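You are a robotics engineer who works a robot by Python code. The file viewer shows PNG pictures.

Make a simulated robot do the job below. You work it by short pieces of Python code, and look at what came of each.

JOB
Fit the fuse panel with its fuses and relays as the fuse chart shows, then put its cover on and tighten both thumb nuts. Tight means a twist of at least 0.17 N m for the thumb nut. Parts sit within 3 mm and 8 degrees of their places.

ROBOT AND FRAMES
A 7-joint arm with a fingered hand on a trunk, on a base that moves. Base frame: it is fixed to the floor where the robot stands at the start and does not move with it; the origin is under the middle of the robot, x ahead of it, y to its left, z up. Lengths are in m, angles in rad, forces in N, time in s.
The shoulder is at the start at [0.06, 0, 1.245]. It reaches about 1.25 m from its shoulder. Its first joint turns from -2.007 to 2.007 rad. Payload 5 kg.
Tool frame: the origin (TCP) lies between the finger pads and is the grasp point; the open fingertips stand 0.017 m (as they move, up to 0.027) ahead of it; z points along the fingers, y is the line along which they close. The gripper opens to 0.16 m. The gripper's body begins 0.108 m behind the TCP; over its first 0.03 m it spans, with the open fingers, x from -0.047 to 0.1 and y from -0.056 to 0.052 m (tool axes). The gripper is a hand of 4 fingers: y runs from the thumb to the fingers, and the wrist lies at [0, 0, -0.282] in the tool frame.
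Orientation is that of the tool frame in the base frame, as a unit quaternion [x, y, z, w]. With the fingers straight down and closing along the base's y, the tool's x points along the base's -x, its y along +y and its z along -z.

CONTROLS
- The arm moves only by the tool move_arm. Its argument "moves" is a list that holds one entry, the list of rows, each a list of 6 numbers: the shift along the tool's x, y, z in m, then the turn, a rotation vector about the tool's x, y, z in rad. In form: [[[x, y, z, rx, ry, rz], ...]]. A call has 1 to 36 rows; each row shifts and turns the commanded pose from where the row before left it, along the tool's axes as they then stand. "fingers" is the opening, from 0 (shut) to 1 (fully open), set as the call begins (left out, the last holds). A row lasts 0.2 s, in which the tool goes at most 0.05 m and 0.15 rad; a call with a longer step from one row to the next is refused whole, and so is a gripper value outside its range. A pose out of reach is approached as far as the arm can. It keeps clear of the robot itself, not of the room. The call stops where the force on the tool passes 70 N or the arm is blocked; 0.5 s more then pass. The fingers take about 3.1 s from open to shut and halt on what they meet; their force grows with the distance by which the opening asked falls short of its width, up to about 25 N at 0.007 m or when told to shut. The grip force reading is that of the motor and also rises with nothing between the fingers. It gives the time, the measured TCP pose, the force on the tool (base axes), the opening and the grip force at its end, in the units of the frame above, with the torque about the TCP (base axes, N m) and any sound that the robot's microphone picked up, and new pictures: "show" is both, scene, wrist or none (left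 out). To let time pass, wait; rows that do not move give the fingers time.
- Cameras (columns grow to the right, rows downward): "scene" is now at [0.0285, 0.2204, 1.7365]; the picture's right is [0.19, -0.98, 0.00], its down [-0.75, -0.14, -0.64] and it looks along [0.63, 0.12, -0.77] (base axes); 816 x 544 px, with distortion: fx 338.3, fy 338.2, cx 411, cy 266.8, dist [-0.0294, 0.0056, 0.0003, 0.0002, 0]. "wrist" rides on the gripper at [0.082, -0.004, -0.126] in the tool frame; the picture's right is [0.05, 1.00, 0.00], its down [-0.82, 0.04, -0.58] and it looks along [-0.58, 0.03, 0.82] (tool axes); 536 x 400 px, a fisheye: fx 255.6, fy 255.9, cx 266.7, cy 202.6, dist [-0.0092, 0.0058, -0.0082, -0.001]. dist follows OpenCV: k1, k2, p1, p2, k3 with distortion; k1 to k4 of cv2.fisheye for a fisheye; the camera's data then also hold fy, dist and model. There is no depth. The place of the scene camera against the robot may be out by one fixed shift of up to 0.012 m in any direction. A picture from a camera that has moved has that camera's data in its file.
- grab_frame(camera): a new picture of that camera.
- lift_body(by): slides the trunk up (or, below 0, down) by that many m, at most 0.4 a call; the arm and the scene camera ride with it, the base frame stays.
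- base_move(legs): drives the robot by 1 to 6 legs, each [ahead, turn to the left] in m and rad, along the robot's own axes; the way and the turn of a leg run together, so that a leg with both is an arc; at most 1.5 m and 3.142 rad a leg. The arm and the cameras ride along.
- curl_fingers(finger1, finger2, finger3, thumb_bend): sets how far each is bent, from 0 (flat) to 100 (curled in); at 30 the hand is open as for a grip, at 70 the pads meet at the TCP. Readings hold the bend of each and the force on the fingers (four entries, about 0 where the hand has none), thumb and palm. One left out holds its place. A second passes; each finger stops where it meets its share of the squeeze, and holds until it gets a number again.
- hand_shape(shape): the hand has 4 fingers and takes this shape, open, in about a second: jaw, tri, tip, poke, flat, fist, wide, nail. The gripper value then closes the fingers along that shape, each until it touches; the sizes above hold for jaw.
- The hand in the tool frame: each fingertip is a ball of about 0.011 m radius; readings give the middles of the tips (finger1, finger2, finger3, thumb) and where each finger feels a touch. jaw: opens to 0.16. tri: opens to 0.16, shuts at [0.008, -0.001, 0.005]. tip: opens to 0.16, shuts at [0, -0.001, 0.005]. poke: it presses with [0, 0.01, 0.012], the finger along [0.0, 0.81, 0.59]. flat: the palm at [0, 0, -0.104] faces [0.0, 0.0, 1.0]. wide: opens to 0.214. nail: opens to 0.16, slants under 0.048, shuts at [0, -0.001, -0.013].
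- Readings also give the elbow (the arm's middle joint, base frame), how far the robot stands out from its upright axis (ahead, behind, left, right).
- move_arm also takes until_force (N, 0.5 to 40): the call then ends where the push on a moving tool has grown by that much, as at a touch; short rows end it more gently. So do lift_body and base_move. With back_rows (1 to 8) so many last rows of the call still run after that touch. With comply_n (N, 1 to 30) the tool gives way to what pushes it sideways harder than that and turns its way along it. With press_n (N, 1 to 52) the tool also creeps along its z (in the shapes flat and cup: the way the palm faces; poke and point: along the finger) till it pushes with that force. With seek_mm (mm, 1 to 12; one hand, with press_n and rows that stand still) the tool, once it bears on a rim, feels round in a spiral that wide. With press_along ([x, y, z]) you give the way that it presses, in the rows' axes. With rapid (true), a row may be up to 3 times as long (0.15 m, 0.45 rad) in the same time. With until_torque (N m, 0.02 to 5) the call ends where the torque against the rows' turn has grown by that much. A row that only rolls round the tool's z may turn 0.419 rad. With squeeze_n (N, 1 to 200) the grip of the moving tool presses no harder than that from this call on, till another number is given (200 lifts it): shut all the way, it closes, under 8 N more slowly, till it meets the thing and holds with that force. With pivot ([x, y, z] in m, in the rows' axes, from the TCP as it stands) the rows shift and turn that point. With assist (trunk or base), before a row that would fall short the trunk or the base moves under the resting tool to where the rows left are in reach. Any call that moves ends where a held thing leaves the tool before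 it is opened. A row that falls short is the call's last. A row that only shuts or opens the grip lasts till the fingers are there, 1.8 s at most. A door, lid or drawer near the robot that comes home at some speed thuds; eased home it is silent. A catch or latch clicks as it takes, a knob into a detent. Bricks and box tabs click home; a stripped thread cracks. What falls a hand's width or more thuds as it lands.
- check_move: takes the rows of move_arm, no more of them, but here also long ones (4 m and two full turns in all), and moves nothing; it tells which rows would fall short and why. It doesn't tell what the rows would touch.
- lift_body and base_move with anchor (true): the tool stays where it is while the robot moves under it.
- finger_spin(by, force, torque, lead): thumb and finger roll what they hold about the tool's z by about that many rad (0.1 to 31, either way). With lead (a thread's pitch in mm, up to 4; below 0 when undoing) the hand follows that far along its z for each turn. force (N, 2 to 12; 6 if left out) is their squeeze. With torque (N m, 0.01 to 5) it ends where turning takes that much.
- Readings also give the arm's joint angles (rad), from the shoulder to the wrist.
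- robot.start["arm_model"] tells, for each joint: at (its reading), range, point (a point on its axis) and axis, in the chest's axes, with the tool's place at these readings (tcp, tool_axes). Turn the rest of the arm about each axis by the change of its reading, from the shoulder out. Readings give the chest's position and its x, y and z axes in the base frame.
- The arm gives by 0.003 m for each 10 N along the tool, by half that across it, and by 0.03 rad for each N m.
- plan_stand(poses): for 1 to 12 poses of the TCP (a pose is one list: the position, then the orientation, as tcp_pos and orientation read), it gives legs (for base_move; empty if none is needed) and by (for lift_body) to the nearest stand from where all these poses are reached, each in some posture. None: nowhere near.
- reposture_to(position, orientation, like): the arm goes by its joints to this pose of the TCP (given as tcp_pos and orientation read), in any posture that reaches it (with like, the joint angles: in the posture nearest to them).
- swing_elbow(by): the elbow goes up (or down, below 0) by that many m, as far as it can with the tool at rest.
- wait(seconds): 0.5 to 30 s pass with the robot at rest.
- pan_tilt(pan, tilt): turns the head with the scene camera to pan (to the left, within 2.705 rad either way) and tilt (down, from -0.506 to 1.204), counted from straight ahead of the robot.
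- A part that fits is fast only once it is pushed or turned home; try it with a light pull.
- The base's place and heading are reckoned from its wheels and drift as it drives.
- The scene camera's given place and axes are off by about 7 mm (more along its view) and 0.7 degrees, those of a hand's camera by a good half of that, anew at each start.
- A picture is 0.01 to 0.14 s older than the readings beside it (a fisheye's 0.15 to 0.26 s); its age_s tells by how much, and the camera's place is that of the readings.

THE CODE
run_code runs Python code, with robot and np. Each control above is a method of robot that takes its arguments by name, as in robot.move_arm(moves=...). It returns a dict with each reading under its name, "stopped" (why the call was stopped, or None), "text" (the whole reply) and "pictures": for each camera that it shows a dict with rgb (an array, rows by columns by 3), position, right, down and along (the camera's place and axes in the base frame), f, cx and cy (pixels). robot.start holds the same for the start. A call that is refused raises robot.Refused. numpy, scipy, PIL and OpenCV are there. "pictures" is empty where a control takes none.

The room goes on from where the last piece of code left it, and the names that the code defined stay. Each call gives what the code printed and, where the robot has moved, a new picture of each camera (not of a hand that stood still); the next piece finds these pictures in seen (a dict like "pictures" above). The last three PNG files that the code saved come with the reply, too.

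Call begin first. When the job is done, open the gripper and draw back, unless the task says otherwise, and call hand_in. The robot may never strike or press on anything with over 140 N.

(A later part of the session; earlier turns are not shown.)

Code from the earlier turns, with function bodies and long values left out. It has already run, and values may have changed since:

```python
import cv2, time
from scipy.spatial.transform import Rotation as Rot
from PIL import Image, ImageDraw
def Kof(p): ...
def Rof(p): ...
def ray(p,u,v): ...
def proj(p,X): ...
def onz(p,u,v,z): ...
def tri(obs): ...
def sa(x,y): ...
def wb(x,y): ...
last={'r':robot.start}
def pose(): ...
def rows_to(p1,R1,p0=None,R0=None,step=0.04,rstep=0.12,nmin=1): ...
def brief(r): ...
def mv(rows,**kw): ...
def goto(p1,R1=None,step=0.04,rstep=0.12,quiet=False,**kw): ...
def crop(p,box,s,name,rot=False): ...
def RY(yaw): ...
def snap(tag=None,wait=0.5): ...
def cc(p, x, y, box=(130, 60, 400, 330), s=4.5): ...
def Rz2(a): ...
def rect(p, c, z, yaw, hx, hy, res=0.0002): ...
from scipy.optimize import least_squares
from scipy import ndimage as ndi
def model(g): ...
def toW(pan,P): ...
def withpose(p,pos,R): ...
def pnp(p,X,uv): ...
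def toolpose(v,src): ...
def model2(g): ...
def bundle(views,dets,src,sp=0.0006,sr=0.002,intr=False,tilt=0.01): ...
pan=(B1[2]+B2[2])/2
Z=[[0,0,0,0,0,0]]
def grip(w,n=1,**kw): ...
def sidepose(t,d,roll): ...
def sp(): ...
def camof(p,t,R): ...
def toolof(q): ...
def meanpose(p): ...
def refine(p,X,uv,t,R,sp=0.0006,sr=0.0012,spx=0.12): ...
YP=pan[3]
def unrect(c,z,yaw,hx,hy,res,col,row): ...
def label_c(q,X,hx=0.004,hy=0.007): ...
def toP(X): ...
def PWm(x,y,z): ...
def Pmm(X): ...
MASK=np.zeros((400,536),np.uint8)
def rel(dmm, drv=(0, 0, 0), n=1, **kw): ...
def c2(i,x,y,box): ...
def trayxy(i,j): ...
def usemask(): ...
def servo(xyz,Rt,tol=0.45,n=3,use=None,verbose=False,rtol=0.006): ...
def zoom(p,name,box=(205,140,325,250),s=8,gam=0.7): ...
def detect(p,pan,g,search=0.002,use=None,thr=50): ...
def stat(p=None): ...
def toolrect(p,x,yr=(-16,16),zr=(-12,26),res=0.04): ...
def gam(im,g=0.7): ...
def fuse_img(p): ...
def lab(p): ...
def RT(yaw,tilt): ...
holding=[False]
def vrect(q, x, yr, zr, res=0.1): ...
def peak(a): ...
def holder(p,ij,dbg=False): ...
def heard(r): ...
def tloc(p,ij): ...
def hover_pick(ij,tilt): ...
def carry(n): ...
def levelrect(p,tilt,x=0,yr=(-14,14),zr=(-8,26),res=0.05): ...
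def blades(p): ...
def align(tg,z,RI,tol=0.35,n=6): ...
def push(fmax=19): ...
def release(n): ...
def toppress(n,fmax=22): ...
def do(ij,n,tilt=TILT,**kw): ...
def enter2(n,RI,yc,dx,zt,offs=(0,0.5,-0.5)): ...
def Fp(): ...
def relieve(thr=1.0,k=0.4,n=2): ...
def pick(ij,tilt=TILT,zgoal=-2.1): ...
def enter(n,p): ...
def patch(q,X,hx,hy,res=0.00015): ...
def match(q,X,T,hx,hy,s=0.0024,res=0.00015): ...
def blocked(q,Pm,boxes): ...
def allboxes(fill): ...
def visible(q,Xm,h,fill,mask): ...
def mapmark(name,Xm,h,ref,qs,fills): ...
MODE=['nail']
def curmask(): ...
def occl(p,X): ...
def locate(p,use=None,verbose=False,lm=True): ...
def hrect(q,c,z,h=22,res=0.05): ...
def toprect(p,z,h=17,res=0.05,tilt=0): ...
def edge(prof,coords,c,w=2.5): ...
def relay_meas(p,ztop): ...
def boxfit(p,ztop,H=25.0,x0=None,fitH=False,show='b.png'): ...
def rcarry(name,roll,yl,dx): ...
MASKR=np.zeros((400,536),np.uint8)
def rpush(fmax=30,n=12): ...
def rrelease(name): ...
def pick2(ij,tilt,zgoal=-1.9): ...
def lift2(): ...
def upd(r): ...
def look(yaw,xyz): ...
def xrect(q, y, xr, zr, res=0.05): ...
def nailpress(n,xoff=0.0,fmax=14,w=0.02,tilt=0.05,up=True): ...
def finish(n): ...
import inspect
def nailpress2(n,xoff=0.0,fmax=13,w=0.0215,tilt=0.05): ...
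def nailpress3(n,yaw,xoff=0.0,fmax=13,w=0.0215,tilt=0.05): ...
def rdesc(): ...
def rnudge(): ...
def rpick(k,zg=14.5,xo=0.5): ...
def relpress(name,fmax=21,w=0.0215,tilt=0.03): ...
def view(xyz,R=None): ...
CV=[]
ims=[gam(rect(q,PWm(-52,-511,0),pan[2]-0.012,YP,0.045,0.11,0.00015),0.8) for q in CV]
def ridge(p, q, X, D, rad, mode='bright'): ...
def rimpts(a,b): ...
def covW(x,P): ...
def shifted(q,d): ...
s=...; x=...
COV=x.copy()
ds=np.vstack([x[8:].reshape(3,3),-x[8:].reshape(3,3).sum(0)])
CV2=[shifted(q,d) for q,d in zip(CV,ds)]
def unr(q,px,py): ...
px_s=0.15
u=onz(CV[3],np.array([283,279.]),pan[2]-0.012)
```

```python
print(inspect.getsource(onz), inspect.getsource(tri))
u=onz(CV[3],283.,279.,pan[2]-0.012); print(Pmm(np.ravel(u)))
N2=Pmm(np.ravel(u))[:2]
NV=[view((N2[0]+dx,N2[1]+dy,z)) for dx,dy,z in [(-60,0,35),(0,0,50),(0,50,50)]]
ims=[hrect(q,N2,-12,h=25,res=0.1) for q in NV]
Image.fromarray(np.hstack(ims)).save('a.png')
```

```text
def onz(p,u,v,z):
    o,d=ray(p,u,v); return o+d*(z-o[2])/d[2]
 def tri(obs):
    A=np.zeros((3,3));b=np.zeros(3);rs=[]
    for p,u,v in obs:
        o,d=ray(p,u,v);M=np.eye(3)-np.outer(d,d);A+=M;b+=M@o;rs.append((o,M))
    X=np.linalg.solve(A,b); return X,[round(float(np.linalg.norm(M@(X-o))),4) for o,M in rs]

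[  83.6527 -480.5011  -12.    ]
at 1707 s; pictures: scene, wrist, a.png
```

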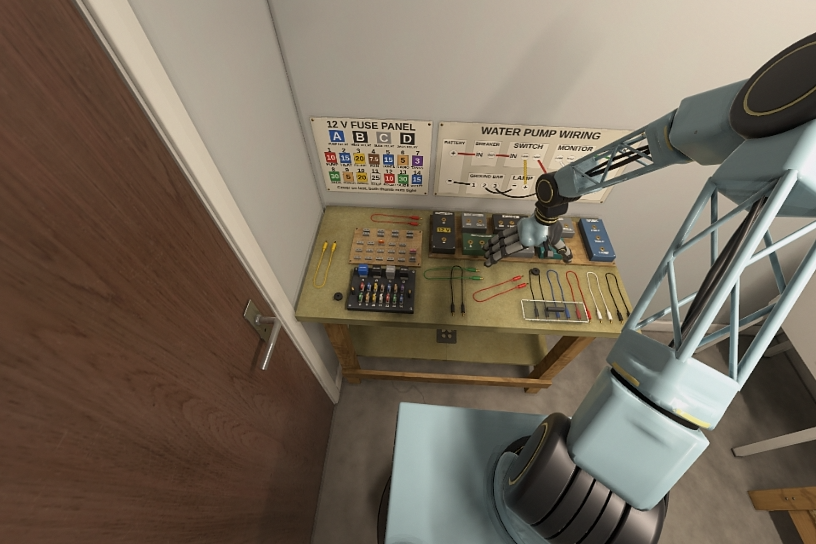

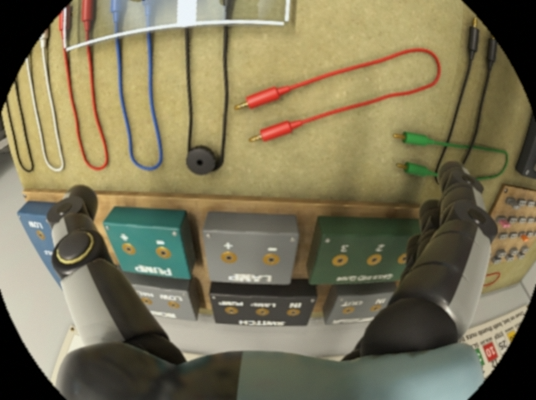

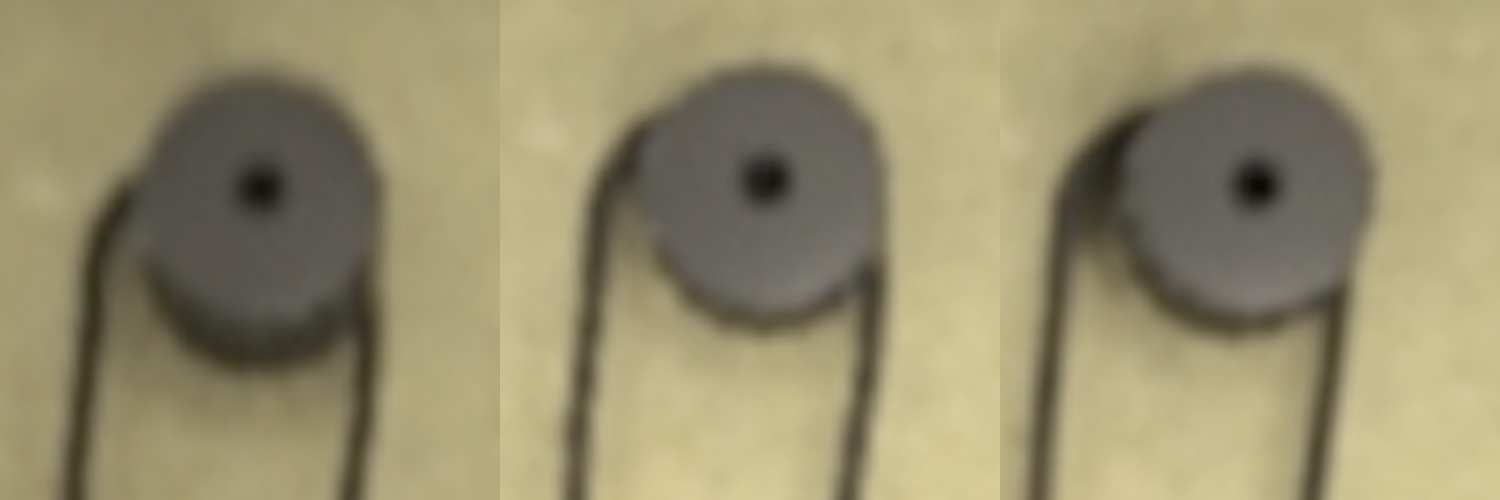

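```python
obs=[]
for q,(a,b) in zip(NV,[(260,189),(265,180),(257,185)]):
    u=proj(q,PWm(N2[0]+25-0.1*b,N2[1]+25-0.1*a,-12)[None])[0]; obs.append((q,u[0],u[1]))
X,e=tri(obs); NUT2=Pmm(X); print('nut2',NUT2.round(1),e)
goto(PWm(0,-511,80),RY(YP),quiet=True)
upd(robot.hand_shape(shape='tip')); MODE[0]='tip'; grip(0.021,n=14,squeeze_n=200)
RC=RT(YP-np.pi/2,-0.02)
goto(PWm(-53.7,-510.7,70),RC,rstep=0.14,quiet=True); r=goto(PWm(-53.7,-510.7,32),RC,step=0.015); print(r['joint angles'],r['fingertips'])
def covfit(p,x0,a=32.05,b=93.3,rads=(4,2),show=None,prior=None,mask=None):
    # cover pose in the tool frame (mm); cover x along its length
    q=camof(p,np.zeros(3),Rot.identity()); P,D=rimpts(b*0+a,b); P=P[:,[1,0,2]];D=D[:,[1,0,2]]
    W=lambda x,P:(Rot.from_rotvec(x[3:6]).apply(P)+x[:3])/1000
    x=np.array(x0,float)
    for rad in rads:
        X=W(x,P); o,n,s_=ridge(p,q,X,(W(x,P+D)-X)*1000,rad)
        ui=np.clip(np.round(o).astype(int),0,[535,399]); m=(MASKR if mask is None else mask); s_=s_*(~m[ui[:,1],ui[:,0]].astype(bool))*(ui[:,1]>4)
        f=lambda x:((proj(q,W(x,P))-o)*n).sum(1)*s_/0.15
        s=least_squares(f,x,loss='soft_l1',x_scale=[1,1,1,.01,.01,.01]);x=s.x
    sd=np.sqrt(np.diag(np.linalg.inv(s.jac.T@s.jac)))
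    print('cover in tool',x[:3].round(2),x[3:].round(4),'sd',sd.round(3),'n',int((s_>0.5).sum()),'rms',np.sqrt(np.mean(s.fun[s_>0.5]**2)).round(2))
    if show:
        im=cv2.resize(gam(p['rgb'][0:340,150:390],0.8),None,fx=3,fy=3,interpolation=cv2.INTER_CUBIC)
        for u,w in zip(proj(q,W(x,P)),s_): cv2.circle(im,(int((u[0]-150+.5)*3),int((u[1]+.5)*3)),2,(255,0,0) if w>0.5 else (0,0,255),-1)
        for u in proj(q,W(x,np.array([[84,0,0],[-84,0,0.]]))): cv2.circle(im,(int((u[0]-150+.5)*3),int((u[1]+.5)*3)),14,(0,255,0),1)
        Image.fromarray(im).save(show)
    return x
p=snap(); t,R=meanpose(p); Xc=R.inv().apply(PWm(*COV[:3])-t)*1000; print(Xc)
xc=covfit(p,[*Xc,0.02,0,0],rads=(6,3,2),show='a.png')
```

```text
nut2 [  91.3 -481.7  -13.7] [0.0002, 0.0004, 0.0002]
t 1719.2 pos [0.701, -0.0051, 0.9047] q [0.617, 0.787, 0.006, 0.006] F [-0.8, 0.7, 1.2] T [-0.01, -0.01, 0.01] w 0.0201 ff [0.1, 0.0, 0.0, 0.0, 0.0, 0.0] stop None
[0.492, 0.658, 0.143, 2.208, -0.304, 0.278, -0.124] [[0.0304, 0.1252, -0.0142], [0.0003, 0.0207, 0.0064], [-0.0302, 0.1233, -0.0129], [0.0, -0.0238, 0.0039]]
[ 0.7004  1.0616 39.8751]
cover in tool [ 1.3   0.48 40.16] [ 0.0175  0.0044 -0.001 ] sd [0.039 0.054 0.1   0.007 0.001 0.   ] n 48 rms 1.1
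at 1720 s; pictures: scene, wrist, a.png
```

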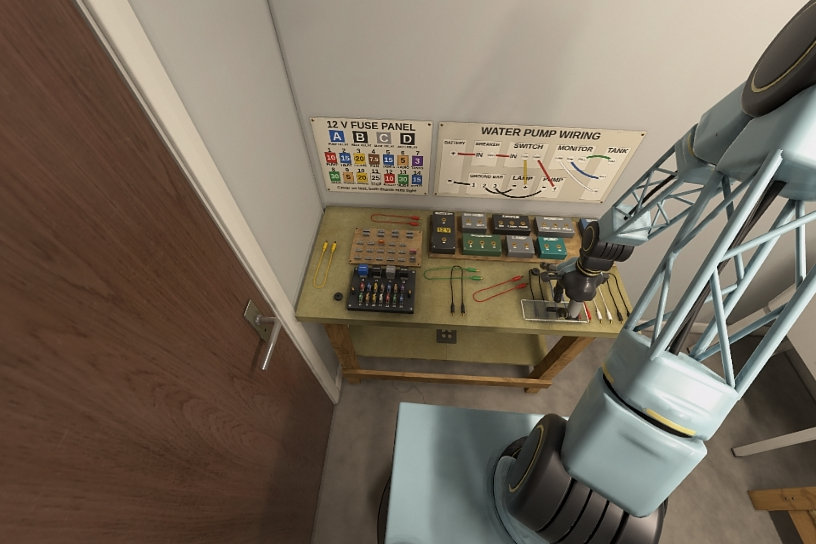

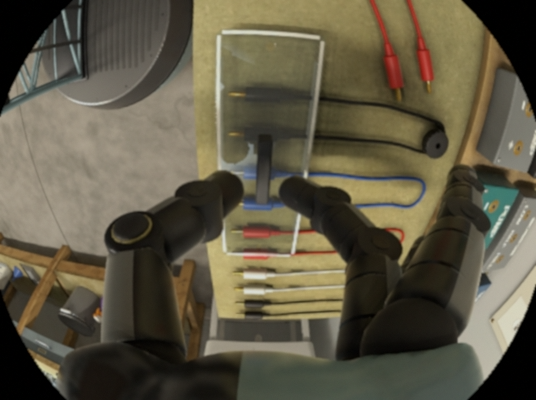

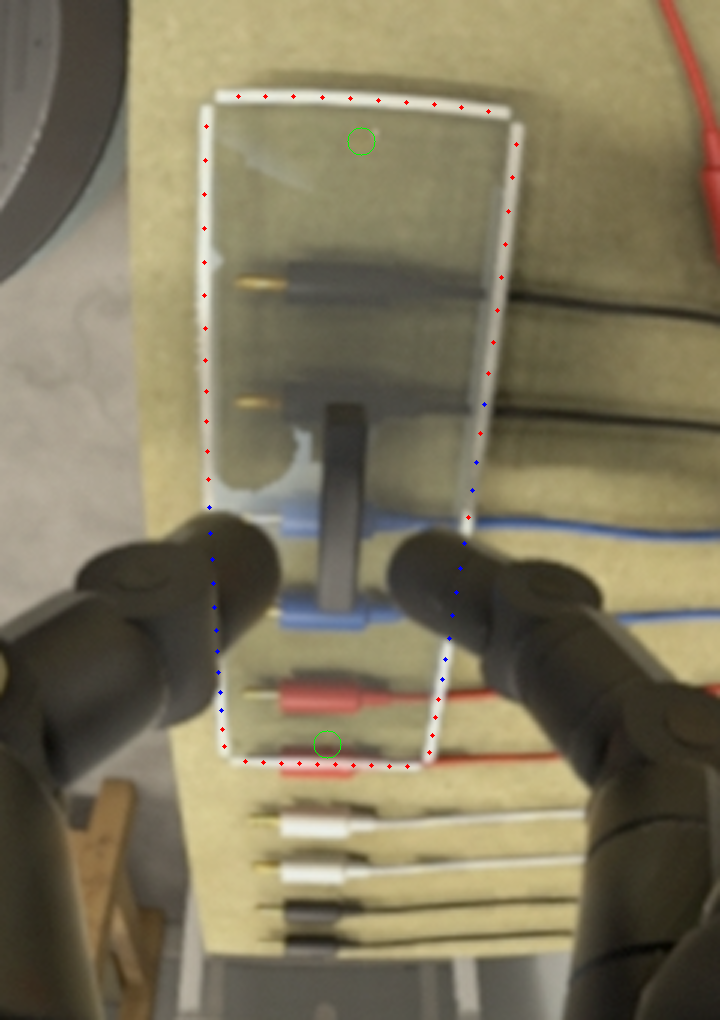

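```python
def trel(dmm,drv=(0,0,0),n=1,**kw):
    return mv([[float(v) for v in np.r_[np.array(dmm,float)/1000,drv]/n]]*n,**kw)
trel((1.3,1.2,14),n=5); p=snap(); xc=covfit(p,[0,-0.7,26,0.02,0,0],rads=(5,3,2))
trel((xc[0],xc[1]+0.6,5),n=3); p=snap(); xc=covfit(p,[0,-0.7,21,0.02,0,0],rads=(5,3,2))
for k in range(5):
    r=trel((0,0,1.5),n=3,until_force=2); p=snap(); xc=covfit(p,xc+[0,0,-1.5,0,0,0],rads=(4,2),show='a.png'); stat()
    if last['r']['mean force'][2]>0.8 or any(last['r'].get('touch') or []): break
```

```text
cover in tool [-0.54 -1.95 26.44] [ 0.0242  0.0048 -0.0009] sd [0.035 0.043 0.102 0.005 0.001 0.   ] n 45 rms 0.76
cover in tool [-0.45 -0.52 21.2 ] [ 0.0101  0.0059 -0.0009] sd [0.033 0.041 0.092 0.004 0.001 0.   ] n 45 rms 0.63
cover in tool [-0.17 -0.53 21.17] [ 0.0093  0.0061 -0.0012] sd [0.033 0.042 0.105 0.004 0.001 0.   ] n 43 rms 0.93
  F [0.13, -0.13, 1.19] T [-0.02, 0.01, 0.03] ff [0.0, 0.0, 0.0, 0.1, 0.8, 0.0] gf 0.0 w 0.0201 bend [1.0, 65.0, 2.0, 65.0] touch [None, None, None, [0.0017, -0.0265, 0.0191]]
at 1724 s; pictures: scene, wrist, a.png
```

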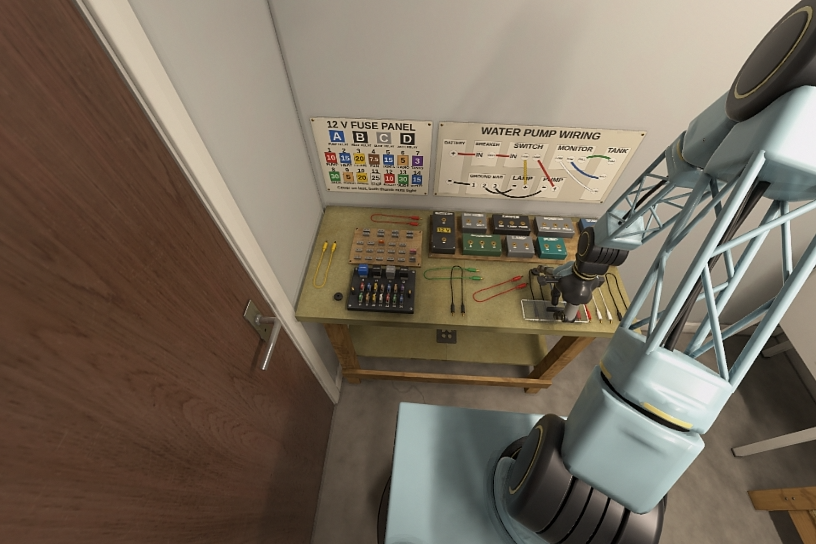

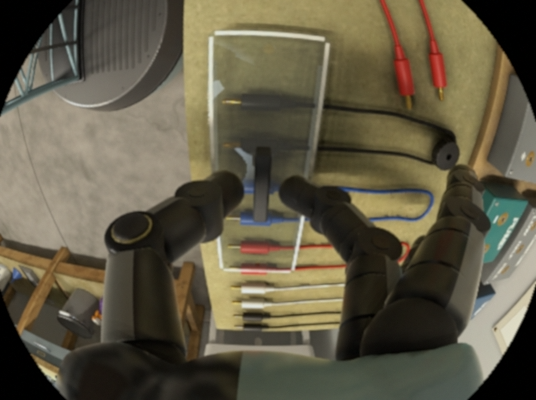

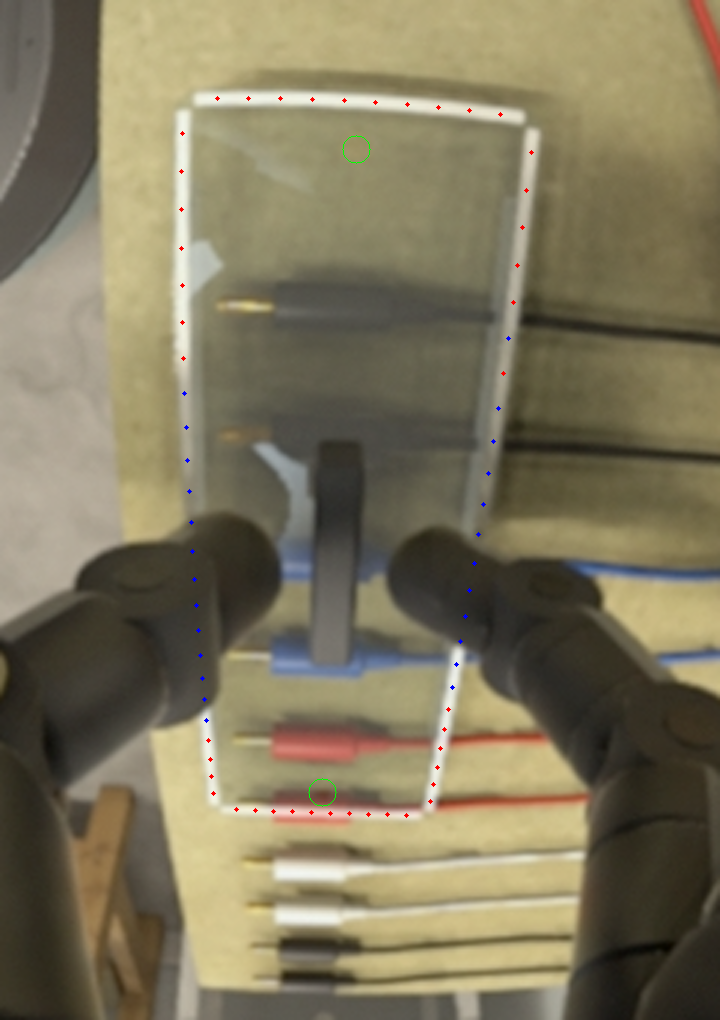

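```python
trel((0,0,-25),n=4)
upd(robot.hand_shape(shape='nail')); MODE[0]='nail'; grip(0.019,n=14,squeeze_n=200); print(last['r']['fingertips'])
p=snap(); xc=covfit(p,[0,-0.7,45,0.01,0,0],rads=(6,3,2),mask=MASK)
trel((xc[0],xc[1]+0.7,xc[2]-16),(0.02,0,0),n=8); p=snap(); xc=covfit(p,[0,-0.7,16,-0.01,0,0],rads=(6,3,2),mask=MASK)
trel((xc[0],xc[1]+0.7,xc[2]-6),n=5,until_force=2); p=snap(); xc=covfit(p,[0,-0.7,6,-0.01,0,0],rads=(6,3,2),mask=MASK)
for k in range(6):
    r=trel((0,0,1.2),n=3,until_force=2); p=snap(); xc=covfit(p,xc+[0,0,-1.0,0,0,0],rads=(4,2),show='a.png',mask=MASK); stat()
    if last['r']['mean force'][2]>1.5: break
print(last['r']['fingertips'])
```

```text
[[0.0302, 0.1222, -0.0136], [0.0002, 0.0197, -0.012], [-0.0302, 0.1254, -0.0156], [-0.0002, -0.0235, -0.0138]]
cover in tool [ 0.9  -0.06 46.09] [ 0.0217  0.0055 -0.0012] sd [0.038 0.054 0.108 0.006 0.001 0.001] n 45 rms 0.8
cover in tool [-0.67  0.09 16.38] [ 0.0034 -0.0027 -0.0017] sd [0.033 0.049 0.099 0.005 0.001 0.   ] n 43 rms 0.92
cover in tool [-0.78 -1.11  5.64] [-0.0006 -0.0024 -0.0019] sd [0.031 0.049 0.094 0.005 0.001 0.   ] n 46 rms 1.0
cover in tool [-0.22 -1.44  4.42] [-0.0036 -0.0028 -0.0019] sd [0.031 0.052 0.091 0.006 0.001 0.   ] n 45 rms 1.05
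  F [-0.14, 0.02, 0.15] T [0.02, 0.0, 0.03] ff [0.0, 0.1, 0.1, 0.0, 0.1, 0.1] gf 0.0 w 0.0194 bend [3.0, 71.0, 1.0, 56.0] touch None 
cover in tool [-0.17 -1.57  3.25] [-0.0052 -0.0026 -0.0019] sd [0.03  0.043 0.087 0.004 0.001 0.   ] n 47 rms 1.04
  F [-0.21, -0.25, 0.2] T [0.0, -0.01, 0.02] ff [0.0, 0.1, 0.1, 0.0, 0.0, 0.0] gf 0.0 w 0.0194 bend [3.0, 71.0, 1.0, 56.0] touch None 
cover in tool [-0.14 -1.69  2.11] [-0.0055 -0.0026 -0.0019] sd [0.03  0.043 0.092 0.004 0.001 0.   ] n 47 rms 1.08
  F [0.52, 0.3, 0.09] T [0.02, -0.03, 0.0] ff [0.1, 0.0, 0.0, 0.0, 0.0, 0.0] gf 0.1 w 0.0194 bend [3.0, 71.0, 1.0, 56.0] touch None 
cover in tool [-0.19 -1.82  0.73] [-0.0039 -0.0028 -0.002 ] sd [0.029 0.044 0.089 0.004 0.001 0.   ] n 46 rms 1.12
  F [0.3, 0.21, -0.09] T [-0.02, -0.01, 0.02] ff [0.1, 0.0, 0.0, 0.1, 0.1, 0.0] gf 0.0 w 0.0194 bend [3.0, 71.0, 1.0, 56.0] touch None 
cover in tool [-0.16 -1.83  0.16] [ 0.     -0.0028 -0.0019] sd [0.03  0.051 0.085 0.005 0.001 0.   ] n 46 rms 1.25
  F [0.18, -0.03, 0.36] T [0.02, 0.01, -0.01] ff [0.1, 0.2, 0.0, 0.0, 0.3, 0.0] gf 0.0 w 0.0196 bend [3.0, 71.0, 1.0, 56.0] touch None 
cover in tool [-0.14 -2.03  0.29] [-0.0009 -0.0023 -0.002 ] sd [0.03  0.063 0.093 0.007 0.001 0.   ] n 46 rms 1.28
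  F [-0.02, 0.09, 1.54] T [-0.02, 0.01, 0.03] ff [0.1, 1.0, 0.0, 0.0, 0.9, 0.0] gf 0.0 w 0.0187 bend [3.0, 71.0, 1.0, 56.0] touch [None, [-0.0025, 0.0178, -0.0015], None, [-0.0003, -0.0221, -0.0017]] 
[[0.0302, 0.1222, -0.0136], [0.0002, 0.0197, -0.012], [-0.0302, 0.1254, -0.0156], [0.0003, -0.0219, -0.014]]
at 1747 s; pictures: scene, wrist, a.png
```

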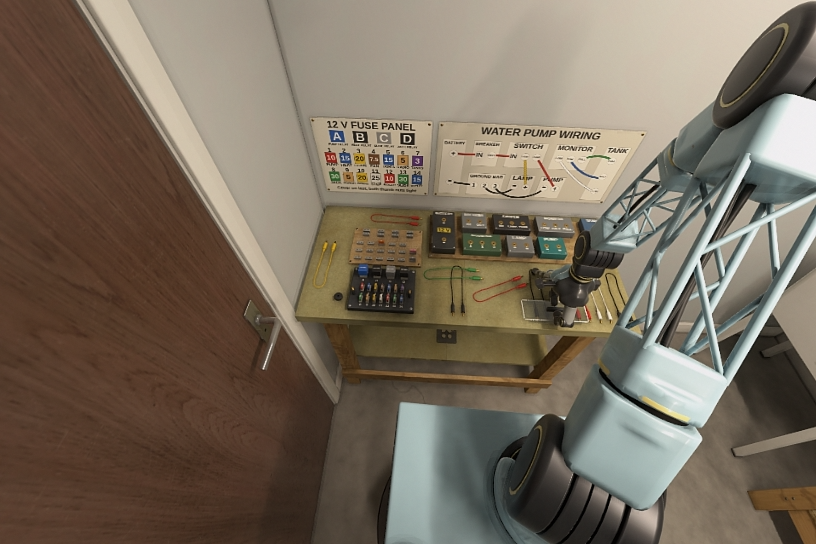

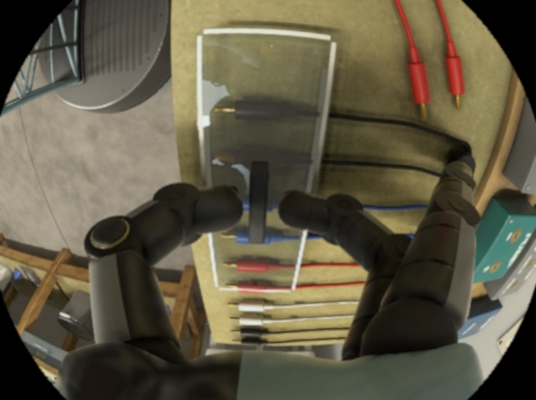

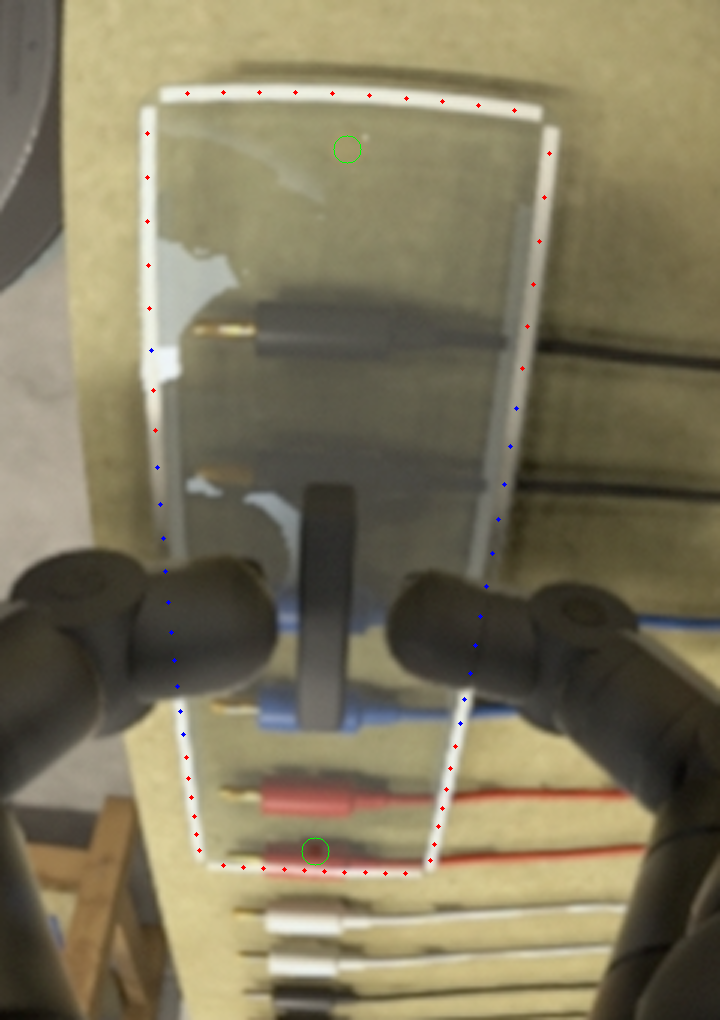

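```python
trel((0,-1.0,-0.4),n=1)
grip(0.005,n=1,squeeze_n=4); stat(); r=grip(0.005,n=1,squeeze_n=12); upd(robot.wait(seconds=0.5)); stat()
upd(robot.curl_fingers(finger1=0,finger3=0)); mv(Z*2,squeeze_n=200); upd(robot.wait(seconds=0.7)); stat(); print(last['r']['fingertips'])
p=snap(); xc=covfit(p,xc,rads=(4,2),mask=MASK)
for i in range(3):
    r=rel((0,0,2.5),n=3); p=snap(wait=0.7); stat(); xc=covfit(p,xc,rads=(4,2),show='a.png',mask=MASK)
```

```text
F [0.13, -0.04, 1.38] T [0.0, 0.01, -0.01] ff [0.2, 0.3, 0.0, 0.0, 0.7, 0.1] gf 3.8 w 0.0093 bend [3.0, 73.0, 1.0, 59.0] touch [None, None, None, [0.0003, -0.0083, -0.0114]] 
  F [-0.38, -0.18, 0.13] T [0.0, 0.02, 0.01] ff [0.1, 6.3, 0.0, 0.0, 6.4, 0.1] gf 5.3 w 0.0057 bend [16.0, 74.0, 23.0, 59.0] touch [None, [0.0003, 0.0041, -0.0121], None, [0.0, -0.0059, -0.0135]] 
  F [0.01, 0.2, 0.15] T [0.01, -0.03, -0.01] ff [0.0, 4.4, 0.0, 0.0, 4.5, 0.0] gf 4.7 w 0.1318 bend [0.0, 74.0, 0.0, 59.0] touch [None, [0.0008, 0.0035, -0.0117], None, [0.0005, -0.0058, -0.0134]] 
[[0.0302, 0.1273, -0.0167], [0.0001, 0.0115, -0.0116], [-0.03, 0.1264, -0.0164], [0.0001, -0.0169, -0.0136]]
cover in tool [-0.05 -1.43  0.39] [-0.003  -0.0028 -0.0022] sd [0.03  0.064 0.086 0.007 0.001 0.   ] n 46 rms 1.14
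  F [-0.02, -0.18, -0.63] T [-0.01, 0.01, 0.02] ff [0.0, 4.3, 0.1, 0.0, 4.4, 0.1] gf 3.9 w 0.1318 bend [0.0, 74.0, 0.0, 59.0] touch [None, [-0.0005, 0.0042, -0.0118], None, [-0.0004, -0.0061, -0.0134]] 
cover in tool [-0.07 -1.68  0.48] [ 0.0145 -0.0048 -0.002 ] sd [0.029 0.039 0.086 0.003 0.001 0.   ] n 48 rms 0.87
  F [0.19, 0.15, -1.14] T [0.01, 0.01, 0.0] ff [0.0, 4.3, 0.1, 0.1, 4.4, 0.1] gf 4.0 w 0.1318 bend [0.0, 74.0, 0.0, 59.0] touch [None, [0.0004, 0.0038, -0.0116], None, [-0.0005, -0.0062, -0.0126]] 
cover in tool [-0.07 -1.71  0.45] [ 0.0114 -0.0059 -0.0019] sd [0.028 0.037 0.077 0.003 0.001 0.   ] n 48 rms 0.81
  F [-0.05, -0.11, -0.67] T [0.03, 0.05, 0.0] ff [0.0, 4.3, 0.1, 0.0, 4.4, 0.0] gf 4.2 w 0.1318 bend [0.0, 74.0, 0.0, 59.0] touch [None, [0.0005, 0.0035, -0.0121], None, [0.0008, -0.0056, -0.0127]] 
cover in tool [-0.07 -1.73  0.44] [ 0.0094 -0.0061 -0.0019] sd [0.028 0.039 0.079 0.004 0.001 0.   ] n 47 rms 0.8
at 1757 s; pictures: scene, wrist, a.png
```

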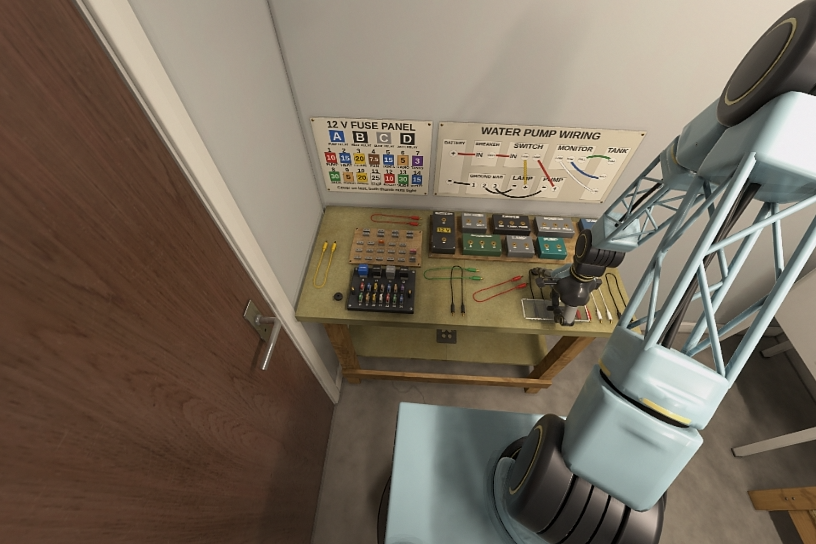

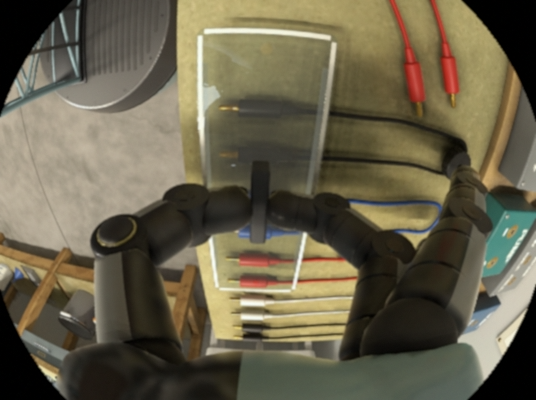

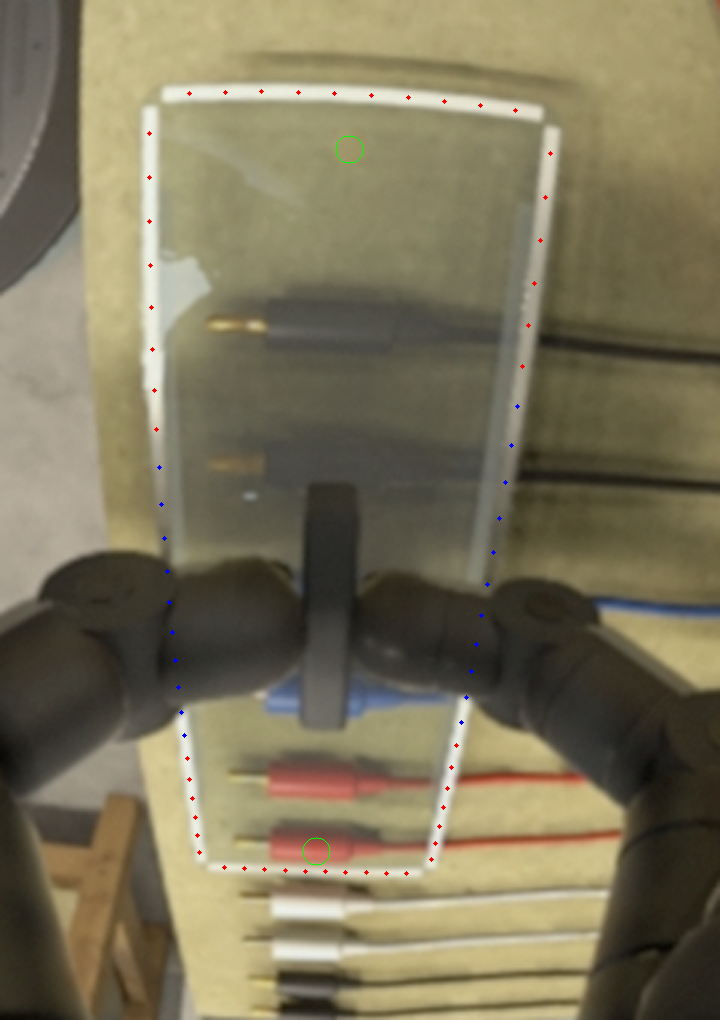

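```python
r=rel((0,0,-8),n=10,until_force=1.0); p=snap(); stat()
r=grip(0.0,n=1,squeeze_n=13); upd(robot.wait(seconds=0.7)); stat()
upd(robot.curl_fingers(finger1=0,finger3=0)); mv(Z*2,squeeze_n=200); upd(robot.wait(seconds=0.7)); stat(); print(last['r']['fingertips'])
p=snap(); xc=covfit(p,xc,rads=(4,2),mask=MASK)
for i in range(2):
    r=rel((0,0,3.5),n=3); p=snap(wait=1.5); stat(); xc=covfit(p,xc,rads=(4,2),show='a.png',mask=MASK)
```

```text
F [-0.55, -0.07, 0.48] T [0.03, -0.01, 0.0] ff [0.0, 4.3, 0.0, 0.0, 4.7, 0.0] gf 4.9 w 0.1318 bend [0.0, 74.0, 0.0, 59.0] touch [None, [0.0004, 0.0042, -0.0125], None, [-0.0004, -0.006, -0.0143]] 
  F [-0.15, -0.17, -0.05] T [0.01, 0.0, 0.04] ff [0.0, 10.9, 0.0, 0.0, 11.1, 0.0] gf 12.9 w 0.0052 bend [24.0, 74.0, 24.0, 59.0] touch [None, [-0.0003, 0.0041, -0.012], None, [-0.0001, -0.0063, -0.0138]] 
  F [-0.4, 0.06, -0.03] T [0.02, -0.04, -0.02] ff [0.0, 10.9, 0.0, 0.1, 11.1, 0.1] gf 11.5 w 0.1295 bend [0.0, 74.0, 1.0, 59.0] touch [None, [-0.0005, 0.0046, -0.0121], None, [-0.0007, -0.0061, -0.0138]] 
[[0.0296, 0.1244, -0.0155], [0.0001, 0.0115, -0.0116], [-0.0304, 0.1269, -0.0161], [-0.0003, -0.0161, -0.0134]]
cover in tool [-0.05 -1.47  0.08] [-0.0002 -0.0027 -0.002 ] sd [0.03  0.049 0.085 0.005 0.001 0.   ] n 47 rms 1.2
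  F [-0.04, 0.0, -0.55] T [-0.01, 0.02, -0.01] ff [0.0, 10.8, 0.0, 0.0, 11.0, 0.1] gf 11.0 w 0.1295 bend [0.0, 74.0, 1.0, 86.0] touch [None, [-0.0002, 0.0038, -0.0117], None, [0.0001, -0.0063, -0.0144]] 
cover in tool [-0.07 -1.66  0.2 ] [ 0.0137 -0.0047 -0.0022] sd [0.029 0.042 0.086 0.004 0.001 0.   ] n 48 rms 0.89
  F [-0.03, -0.03, -0.92] T [0.0, 0.03, 0.01] ff [0.0, 10.7, 0.0, 0.0, 11.0, 0.0] gf 10.7 w 0.1295 bend [0.0, 74.0, 1.0, 86.0] touch [None, [0.0001, 0.0036, -0.0122], None, [-0.0001, -0.0066, -0.0146]] 
cover in tool [-0.07 -1.68  0.18] [ 0.0123 -0.0052 -0.0022] sd [0.03  0.043 0.085 0.004 0.001 0.   ] n 48 rms 0.9
at 1769 s; pictures: scene, wrist, a.png
```

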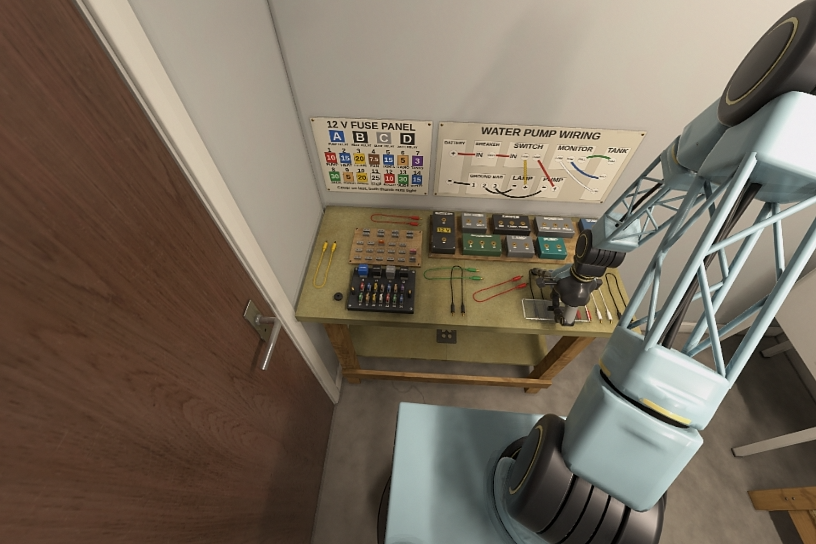

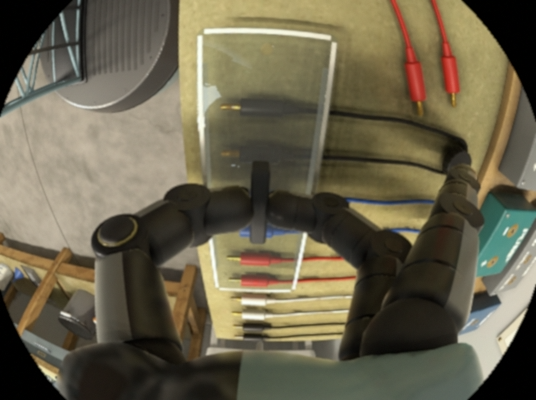

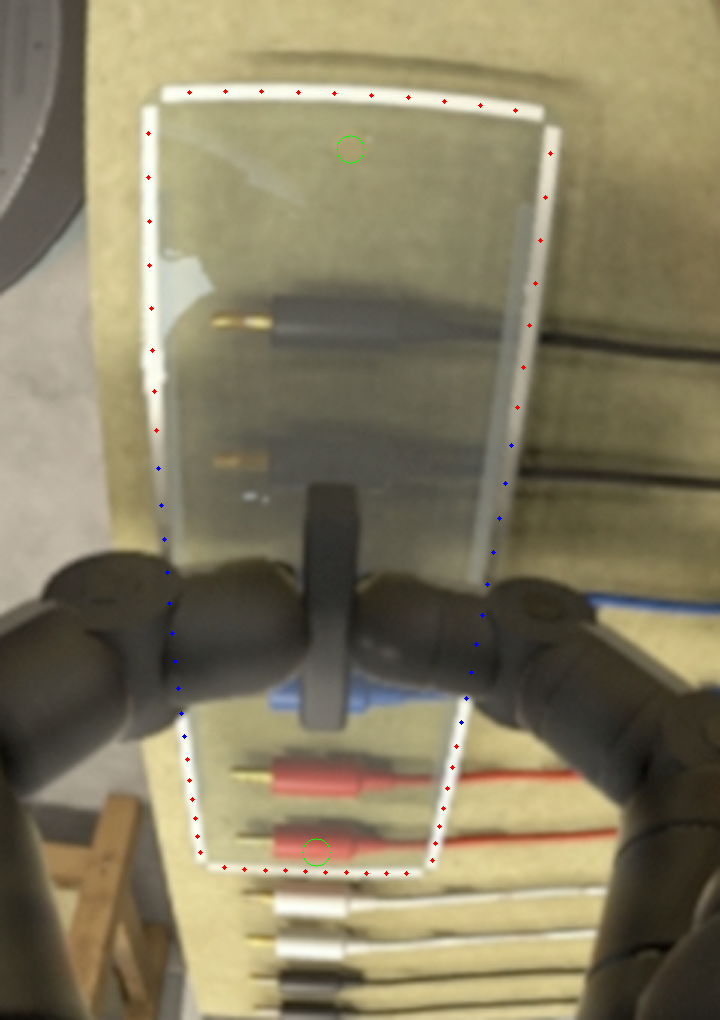

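```python
holding[0]=True
rel((0,0,25),n=5); p=snap(); stat()
RC=RY(YP-np.pi/2)
goto(PWm(-45,-500,70),RC,step=0.012,quiet=True)
r=goto(PWm(-30,0,70),RC,step=0.02); print(r['joint angles'])
r=goto(PWm(-28.5,0,48),RC,step=0.008)
p=snap(); t,R=locate(p,verbose=True); xc=covfit(p,xc,rads=(4,2),show='a.png',mask=MASK); stat()
```

```text
F [-0.28, -0.11, -0.86] T [0.03, 0.02, -0.02] ff [0.0, 10.7, 0.0, 0.0, 11.0, 0.1] gf 10.5 w 0.1295 bend [0.0, 74.0, 1.0, 86.0] touch [None, [0.0003, 0.0037, -0.0121], None, [-0.0001, -0.0058, -0.0141]] 
t 1777.9 pos [0.6031, 0.4974, 0.9441] q [0.618, 0.786, -0.001, 0.002] F [0.4, -0.1, 0.0] T [0.05, 0.01, 0.03] w 0.1294 ff [0.0, 10.6, 0.0, 0.0, 10.9, 0.0] stop None
[-0.529, 0.654, 0.089, 2.019, -0.127, 0.476, 0.677]
t 1778.8 pos [0.6022, 0.499, 0.9232] q [0.618, 0.786, 0.0, 0.001] F [0.6, -0.1, -0.8] T [-0.02, 0.01, -0.02] w 0.1294 ff [0.0, 10.7, 0.1, 0.1, 10.9, 0.0] stop None
slots 0 marks 14 corr [-0.1 -0.7 -0.4 -1.3  1.1  0.2] px 0.089 tcp(panel) [-30.19   0.24  47.8 ]
cover in tool [-0.05 -1.6   0.24] [ 0.0176 -0.0064 -0.0017] sd [0.031 0.035 0.067 0.003 0.001 0.   ] n 42 rms 0.48
  F [-0.04, 0.23, -0.5] T [0.01, -0.02, -0.01] ff [0.0, 10.7, 0.0, 0.1, 10.9, 0.0] gf 10.6 w 0.1294 bend [0.0, 74.0, 0.0, 86.0] touch [None, [-0.0002, 0.0044, -0.012], None, [-0.0004, -0.006, -0.0144]]
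at 1779 s; pictures: scene, wrist, a.png
```

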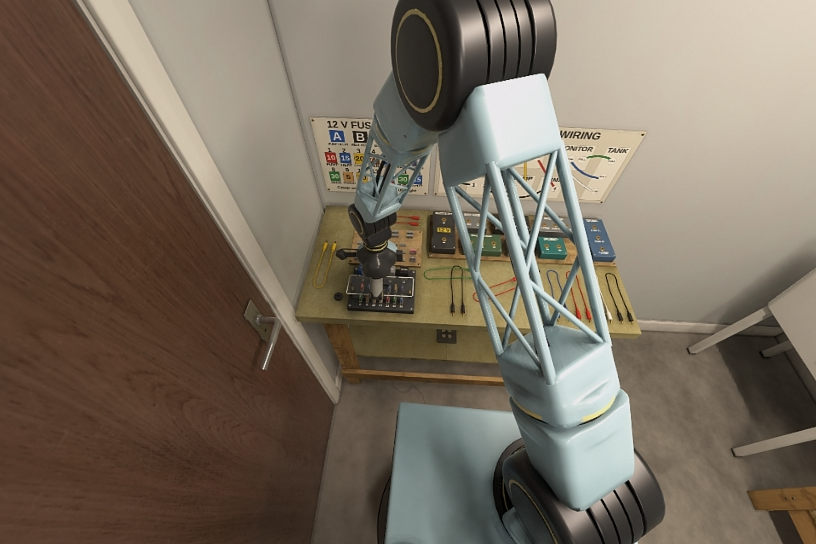

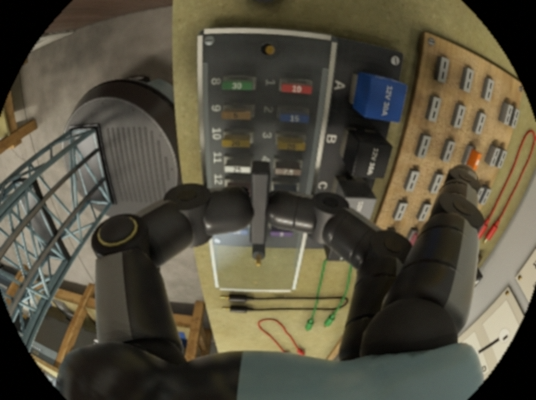

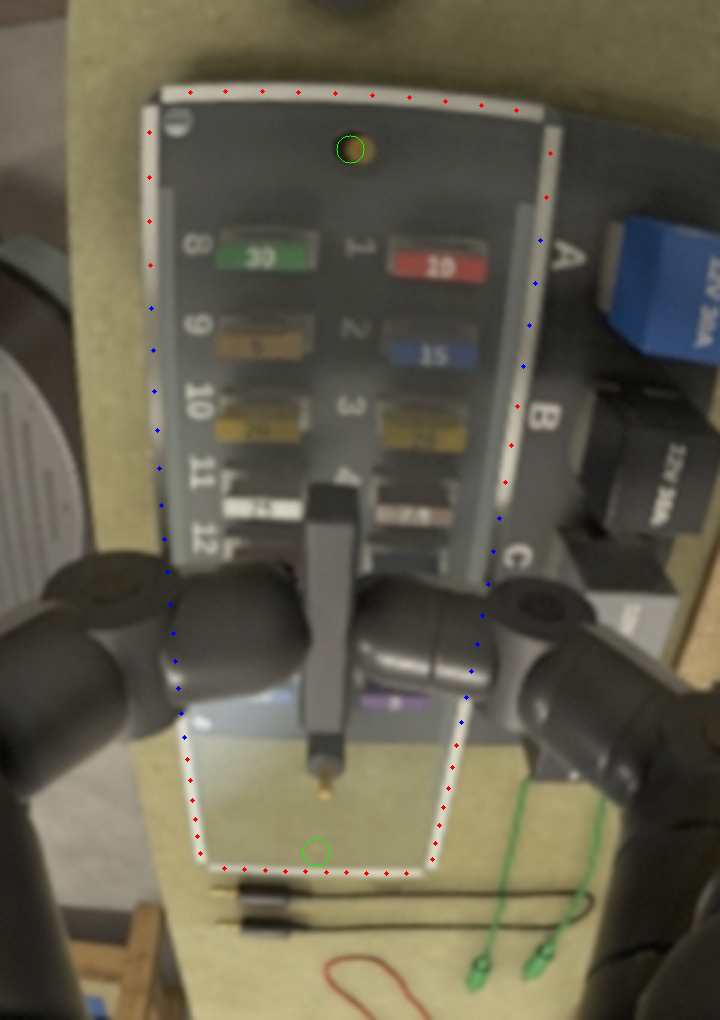

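```python
def covpose(show=None):
    global xc
    p=snap(); t,R=locate(p); 
    import io,contextlib
    with contextlib.redirect_stdout(io.StringIO()): xc=covfit(p,xc,rads=(4,2),mask=MASK)
    Rc=R*Rot.from_rotvec(xc[3:]); tc=t+R.apply(xc[:3]/1000)
    H=np.array([Pmm(tc+Rc.apply([s*0.084,0,0])) for s in (1,-1)])
    er=(RC*Rc.inv()).as_rotvec()
    if show:
        q=camof(p,t,R); ims=[]
        for h,sy in zip(H,(84,-84)):
            u=proj(q,PWm(-30,sy,26)[None])[0]; b=(int(u[0])-22,int(u[1])-22); im=cv2.resize(gam(p['rgb'][b[1]:b[1]+44,b[0]:b[0]+44],0.6),None,fx=14,fy=14,interpolation=cv2.INTER_CUBIC)
            f=lambda u:(int((u[0]-b[0]+.5)*14),int((u[1]-b[1]+.5)*14))
            cv2.drawMarker(im,f(u),(255,0,0),cv2.MARKER_CROSS,10,1)
            for a in np.arange(0,6.28,0.4): cv2.circle(im,f(proj(q,PWm(h[0]+2.7*np.cos(a),h[1]+2.7*np.sin(a),h[2])[None])[0]),2,(0,255,0),-1)
            ims.append(im)
        Image.fromarray(np.hstack(ims)).save(show)
    return H,er,p
def covalign(z,n=5,tol=0.3,show='a.png'):
    for k in range(n+1):
        H,er,p=covpose(show); e=np.array([-30,0,z])-H.mean(0); print('  holes',H.round(2).tolist(),'er',er.round(4),'marks',p['nslot'],Fp().round(1))
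        if (np.abs(H[:,0]+30).max()<tol+0.1 and abs(e[1])<tol and abs(e[2])<0.9 and np.abs(er[:2]).max()<0.008) or k==n: break
        if abs(e[2])<0.6: e[2]=0
        rel(e*(1 if k<2 else 0.75),er if np.abs(er).max()>0.002 else (0,0,0),n=3 if abs(e[2])>3 else 1)
    return H
covalign(38,n=2,tol=0.6); H=covalign(31,n=6)
```

```text
holes [[-31.89, 84.15, 46.78], [-31.6, -83.84, 48.48]] er [ 0.0141 -0.0151 -0.0016] marks 14 [-0.2  0.1 -0.6]
  holes [[-31.41, 84.14, 38.27], [-29.7, -83.85, 36.7]] er [-0.0095 -0.0005 -0.0102] marks 11 [-0.2 -0.1 -0.7]
  holes [[-29.69, 84.02, 36.37], [-30.34, -83.97, 37.3]] er [0.0054 0.0013 0.0039] marks 11 [ 0.2  0.2 -0.2]
  holes [[-29.65, 83.91, 36.37], [-30.24, -84.09, 37.17]] er [ 0.005  -0.0005  0.0035] marks 12 [ 0.  -0.2 -0.8]
  holes [[-29.55, 83.92, 32.02], [-30.05, -84.08, 32.94]] er [0.005  0.0024 0.003 ] marks 8 [ 0.   0.2 -0.9]
  holes [[-30.2, 84.78, 30.79], [-29.38, -83.22, 30.18]] er [-0.0037 -0.0005 -0.0049] marks 8 [ 0.2  0.4 -0.4]
  holes [[-30.34, 84.08, 31.02], [-30.85, -83.91, 30.22]] er [-0.0042 -0.0027  0.003 ] marks 9 [ 0.5  0.2 -0.8]
  holes [[-30.23, 83.89, 30.2], [-30.79, -84.11, 30.97]] er [0.0043 0.0018 0.0033] marks 9 [-0.   0.  -0.8]
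  holes [[-29.36, 83.62, 31.2], [-28.19, -84.38, 30.76]] er [-0.0026 -0.0003 -0.007 ] marks 7 [-0.2  0.  -0.7]
  holes [[-29.56, 83.78, 30.93], [-30.15, -84.22, 30.41]] er [-0.003  -0.0007  0.0035] marks 8 [ 0.2  0.  -0.5]
at 1790 s; pictures: scene, wrist, a.png
```

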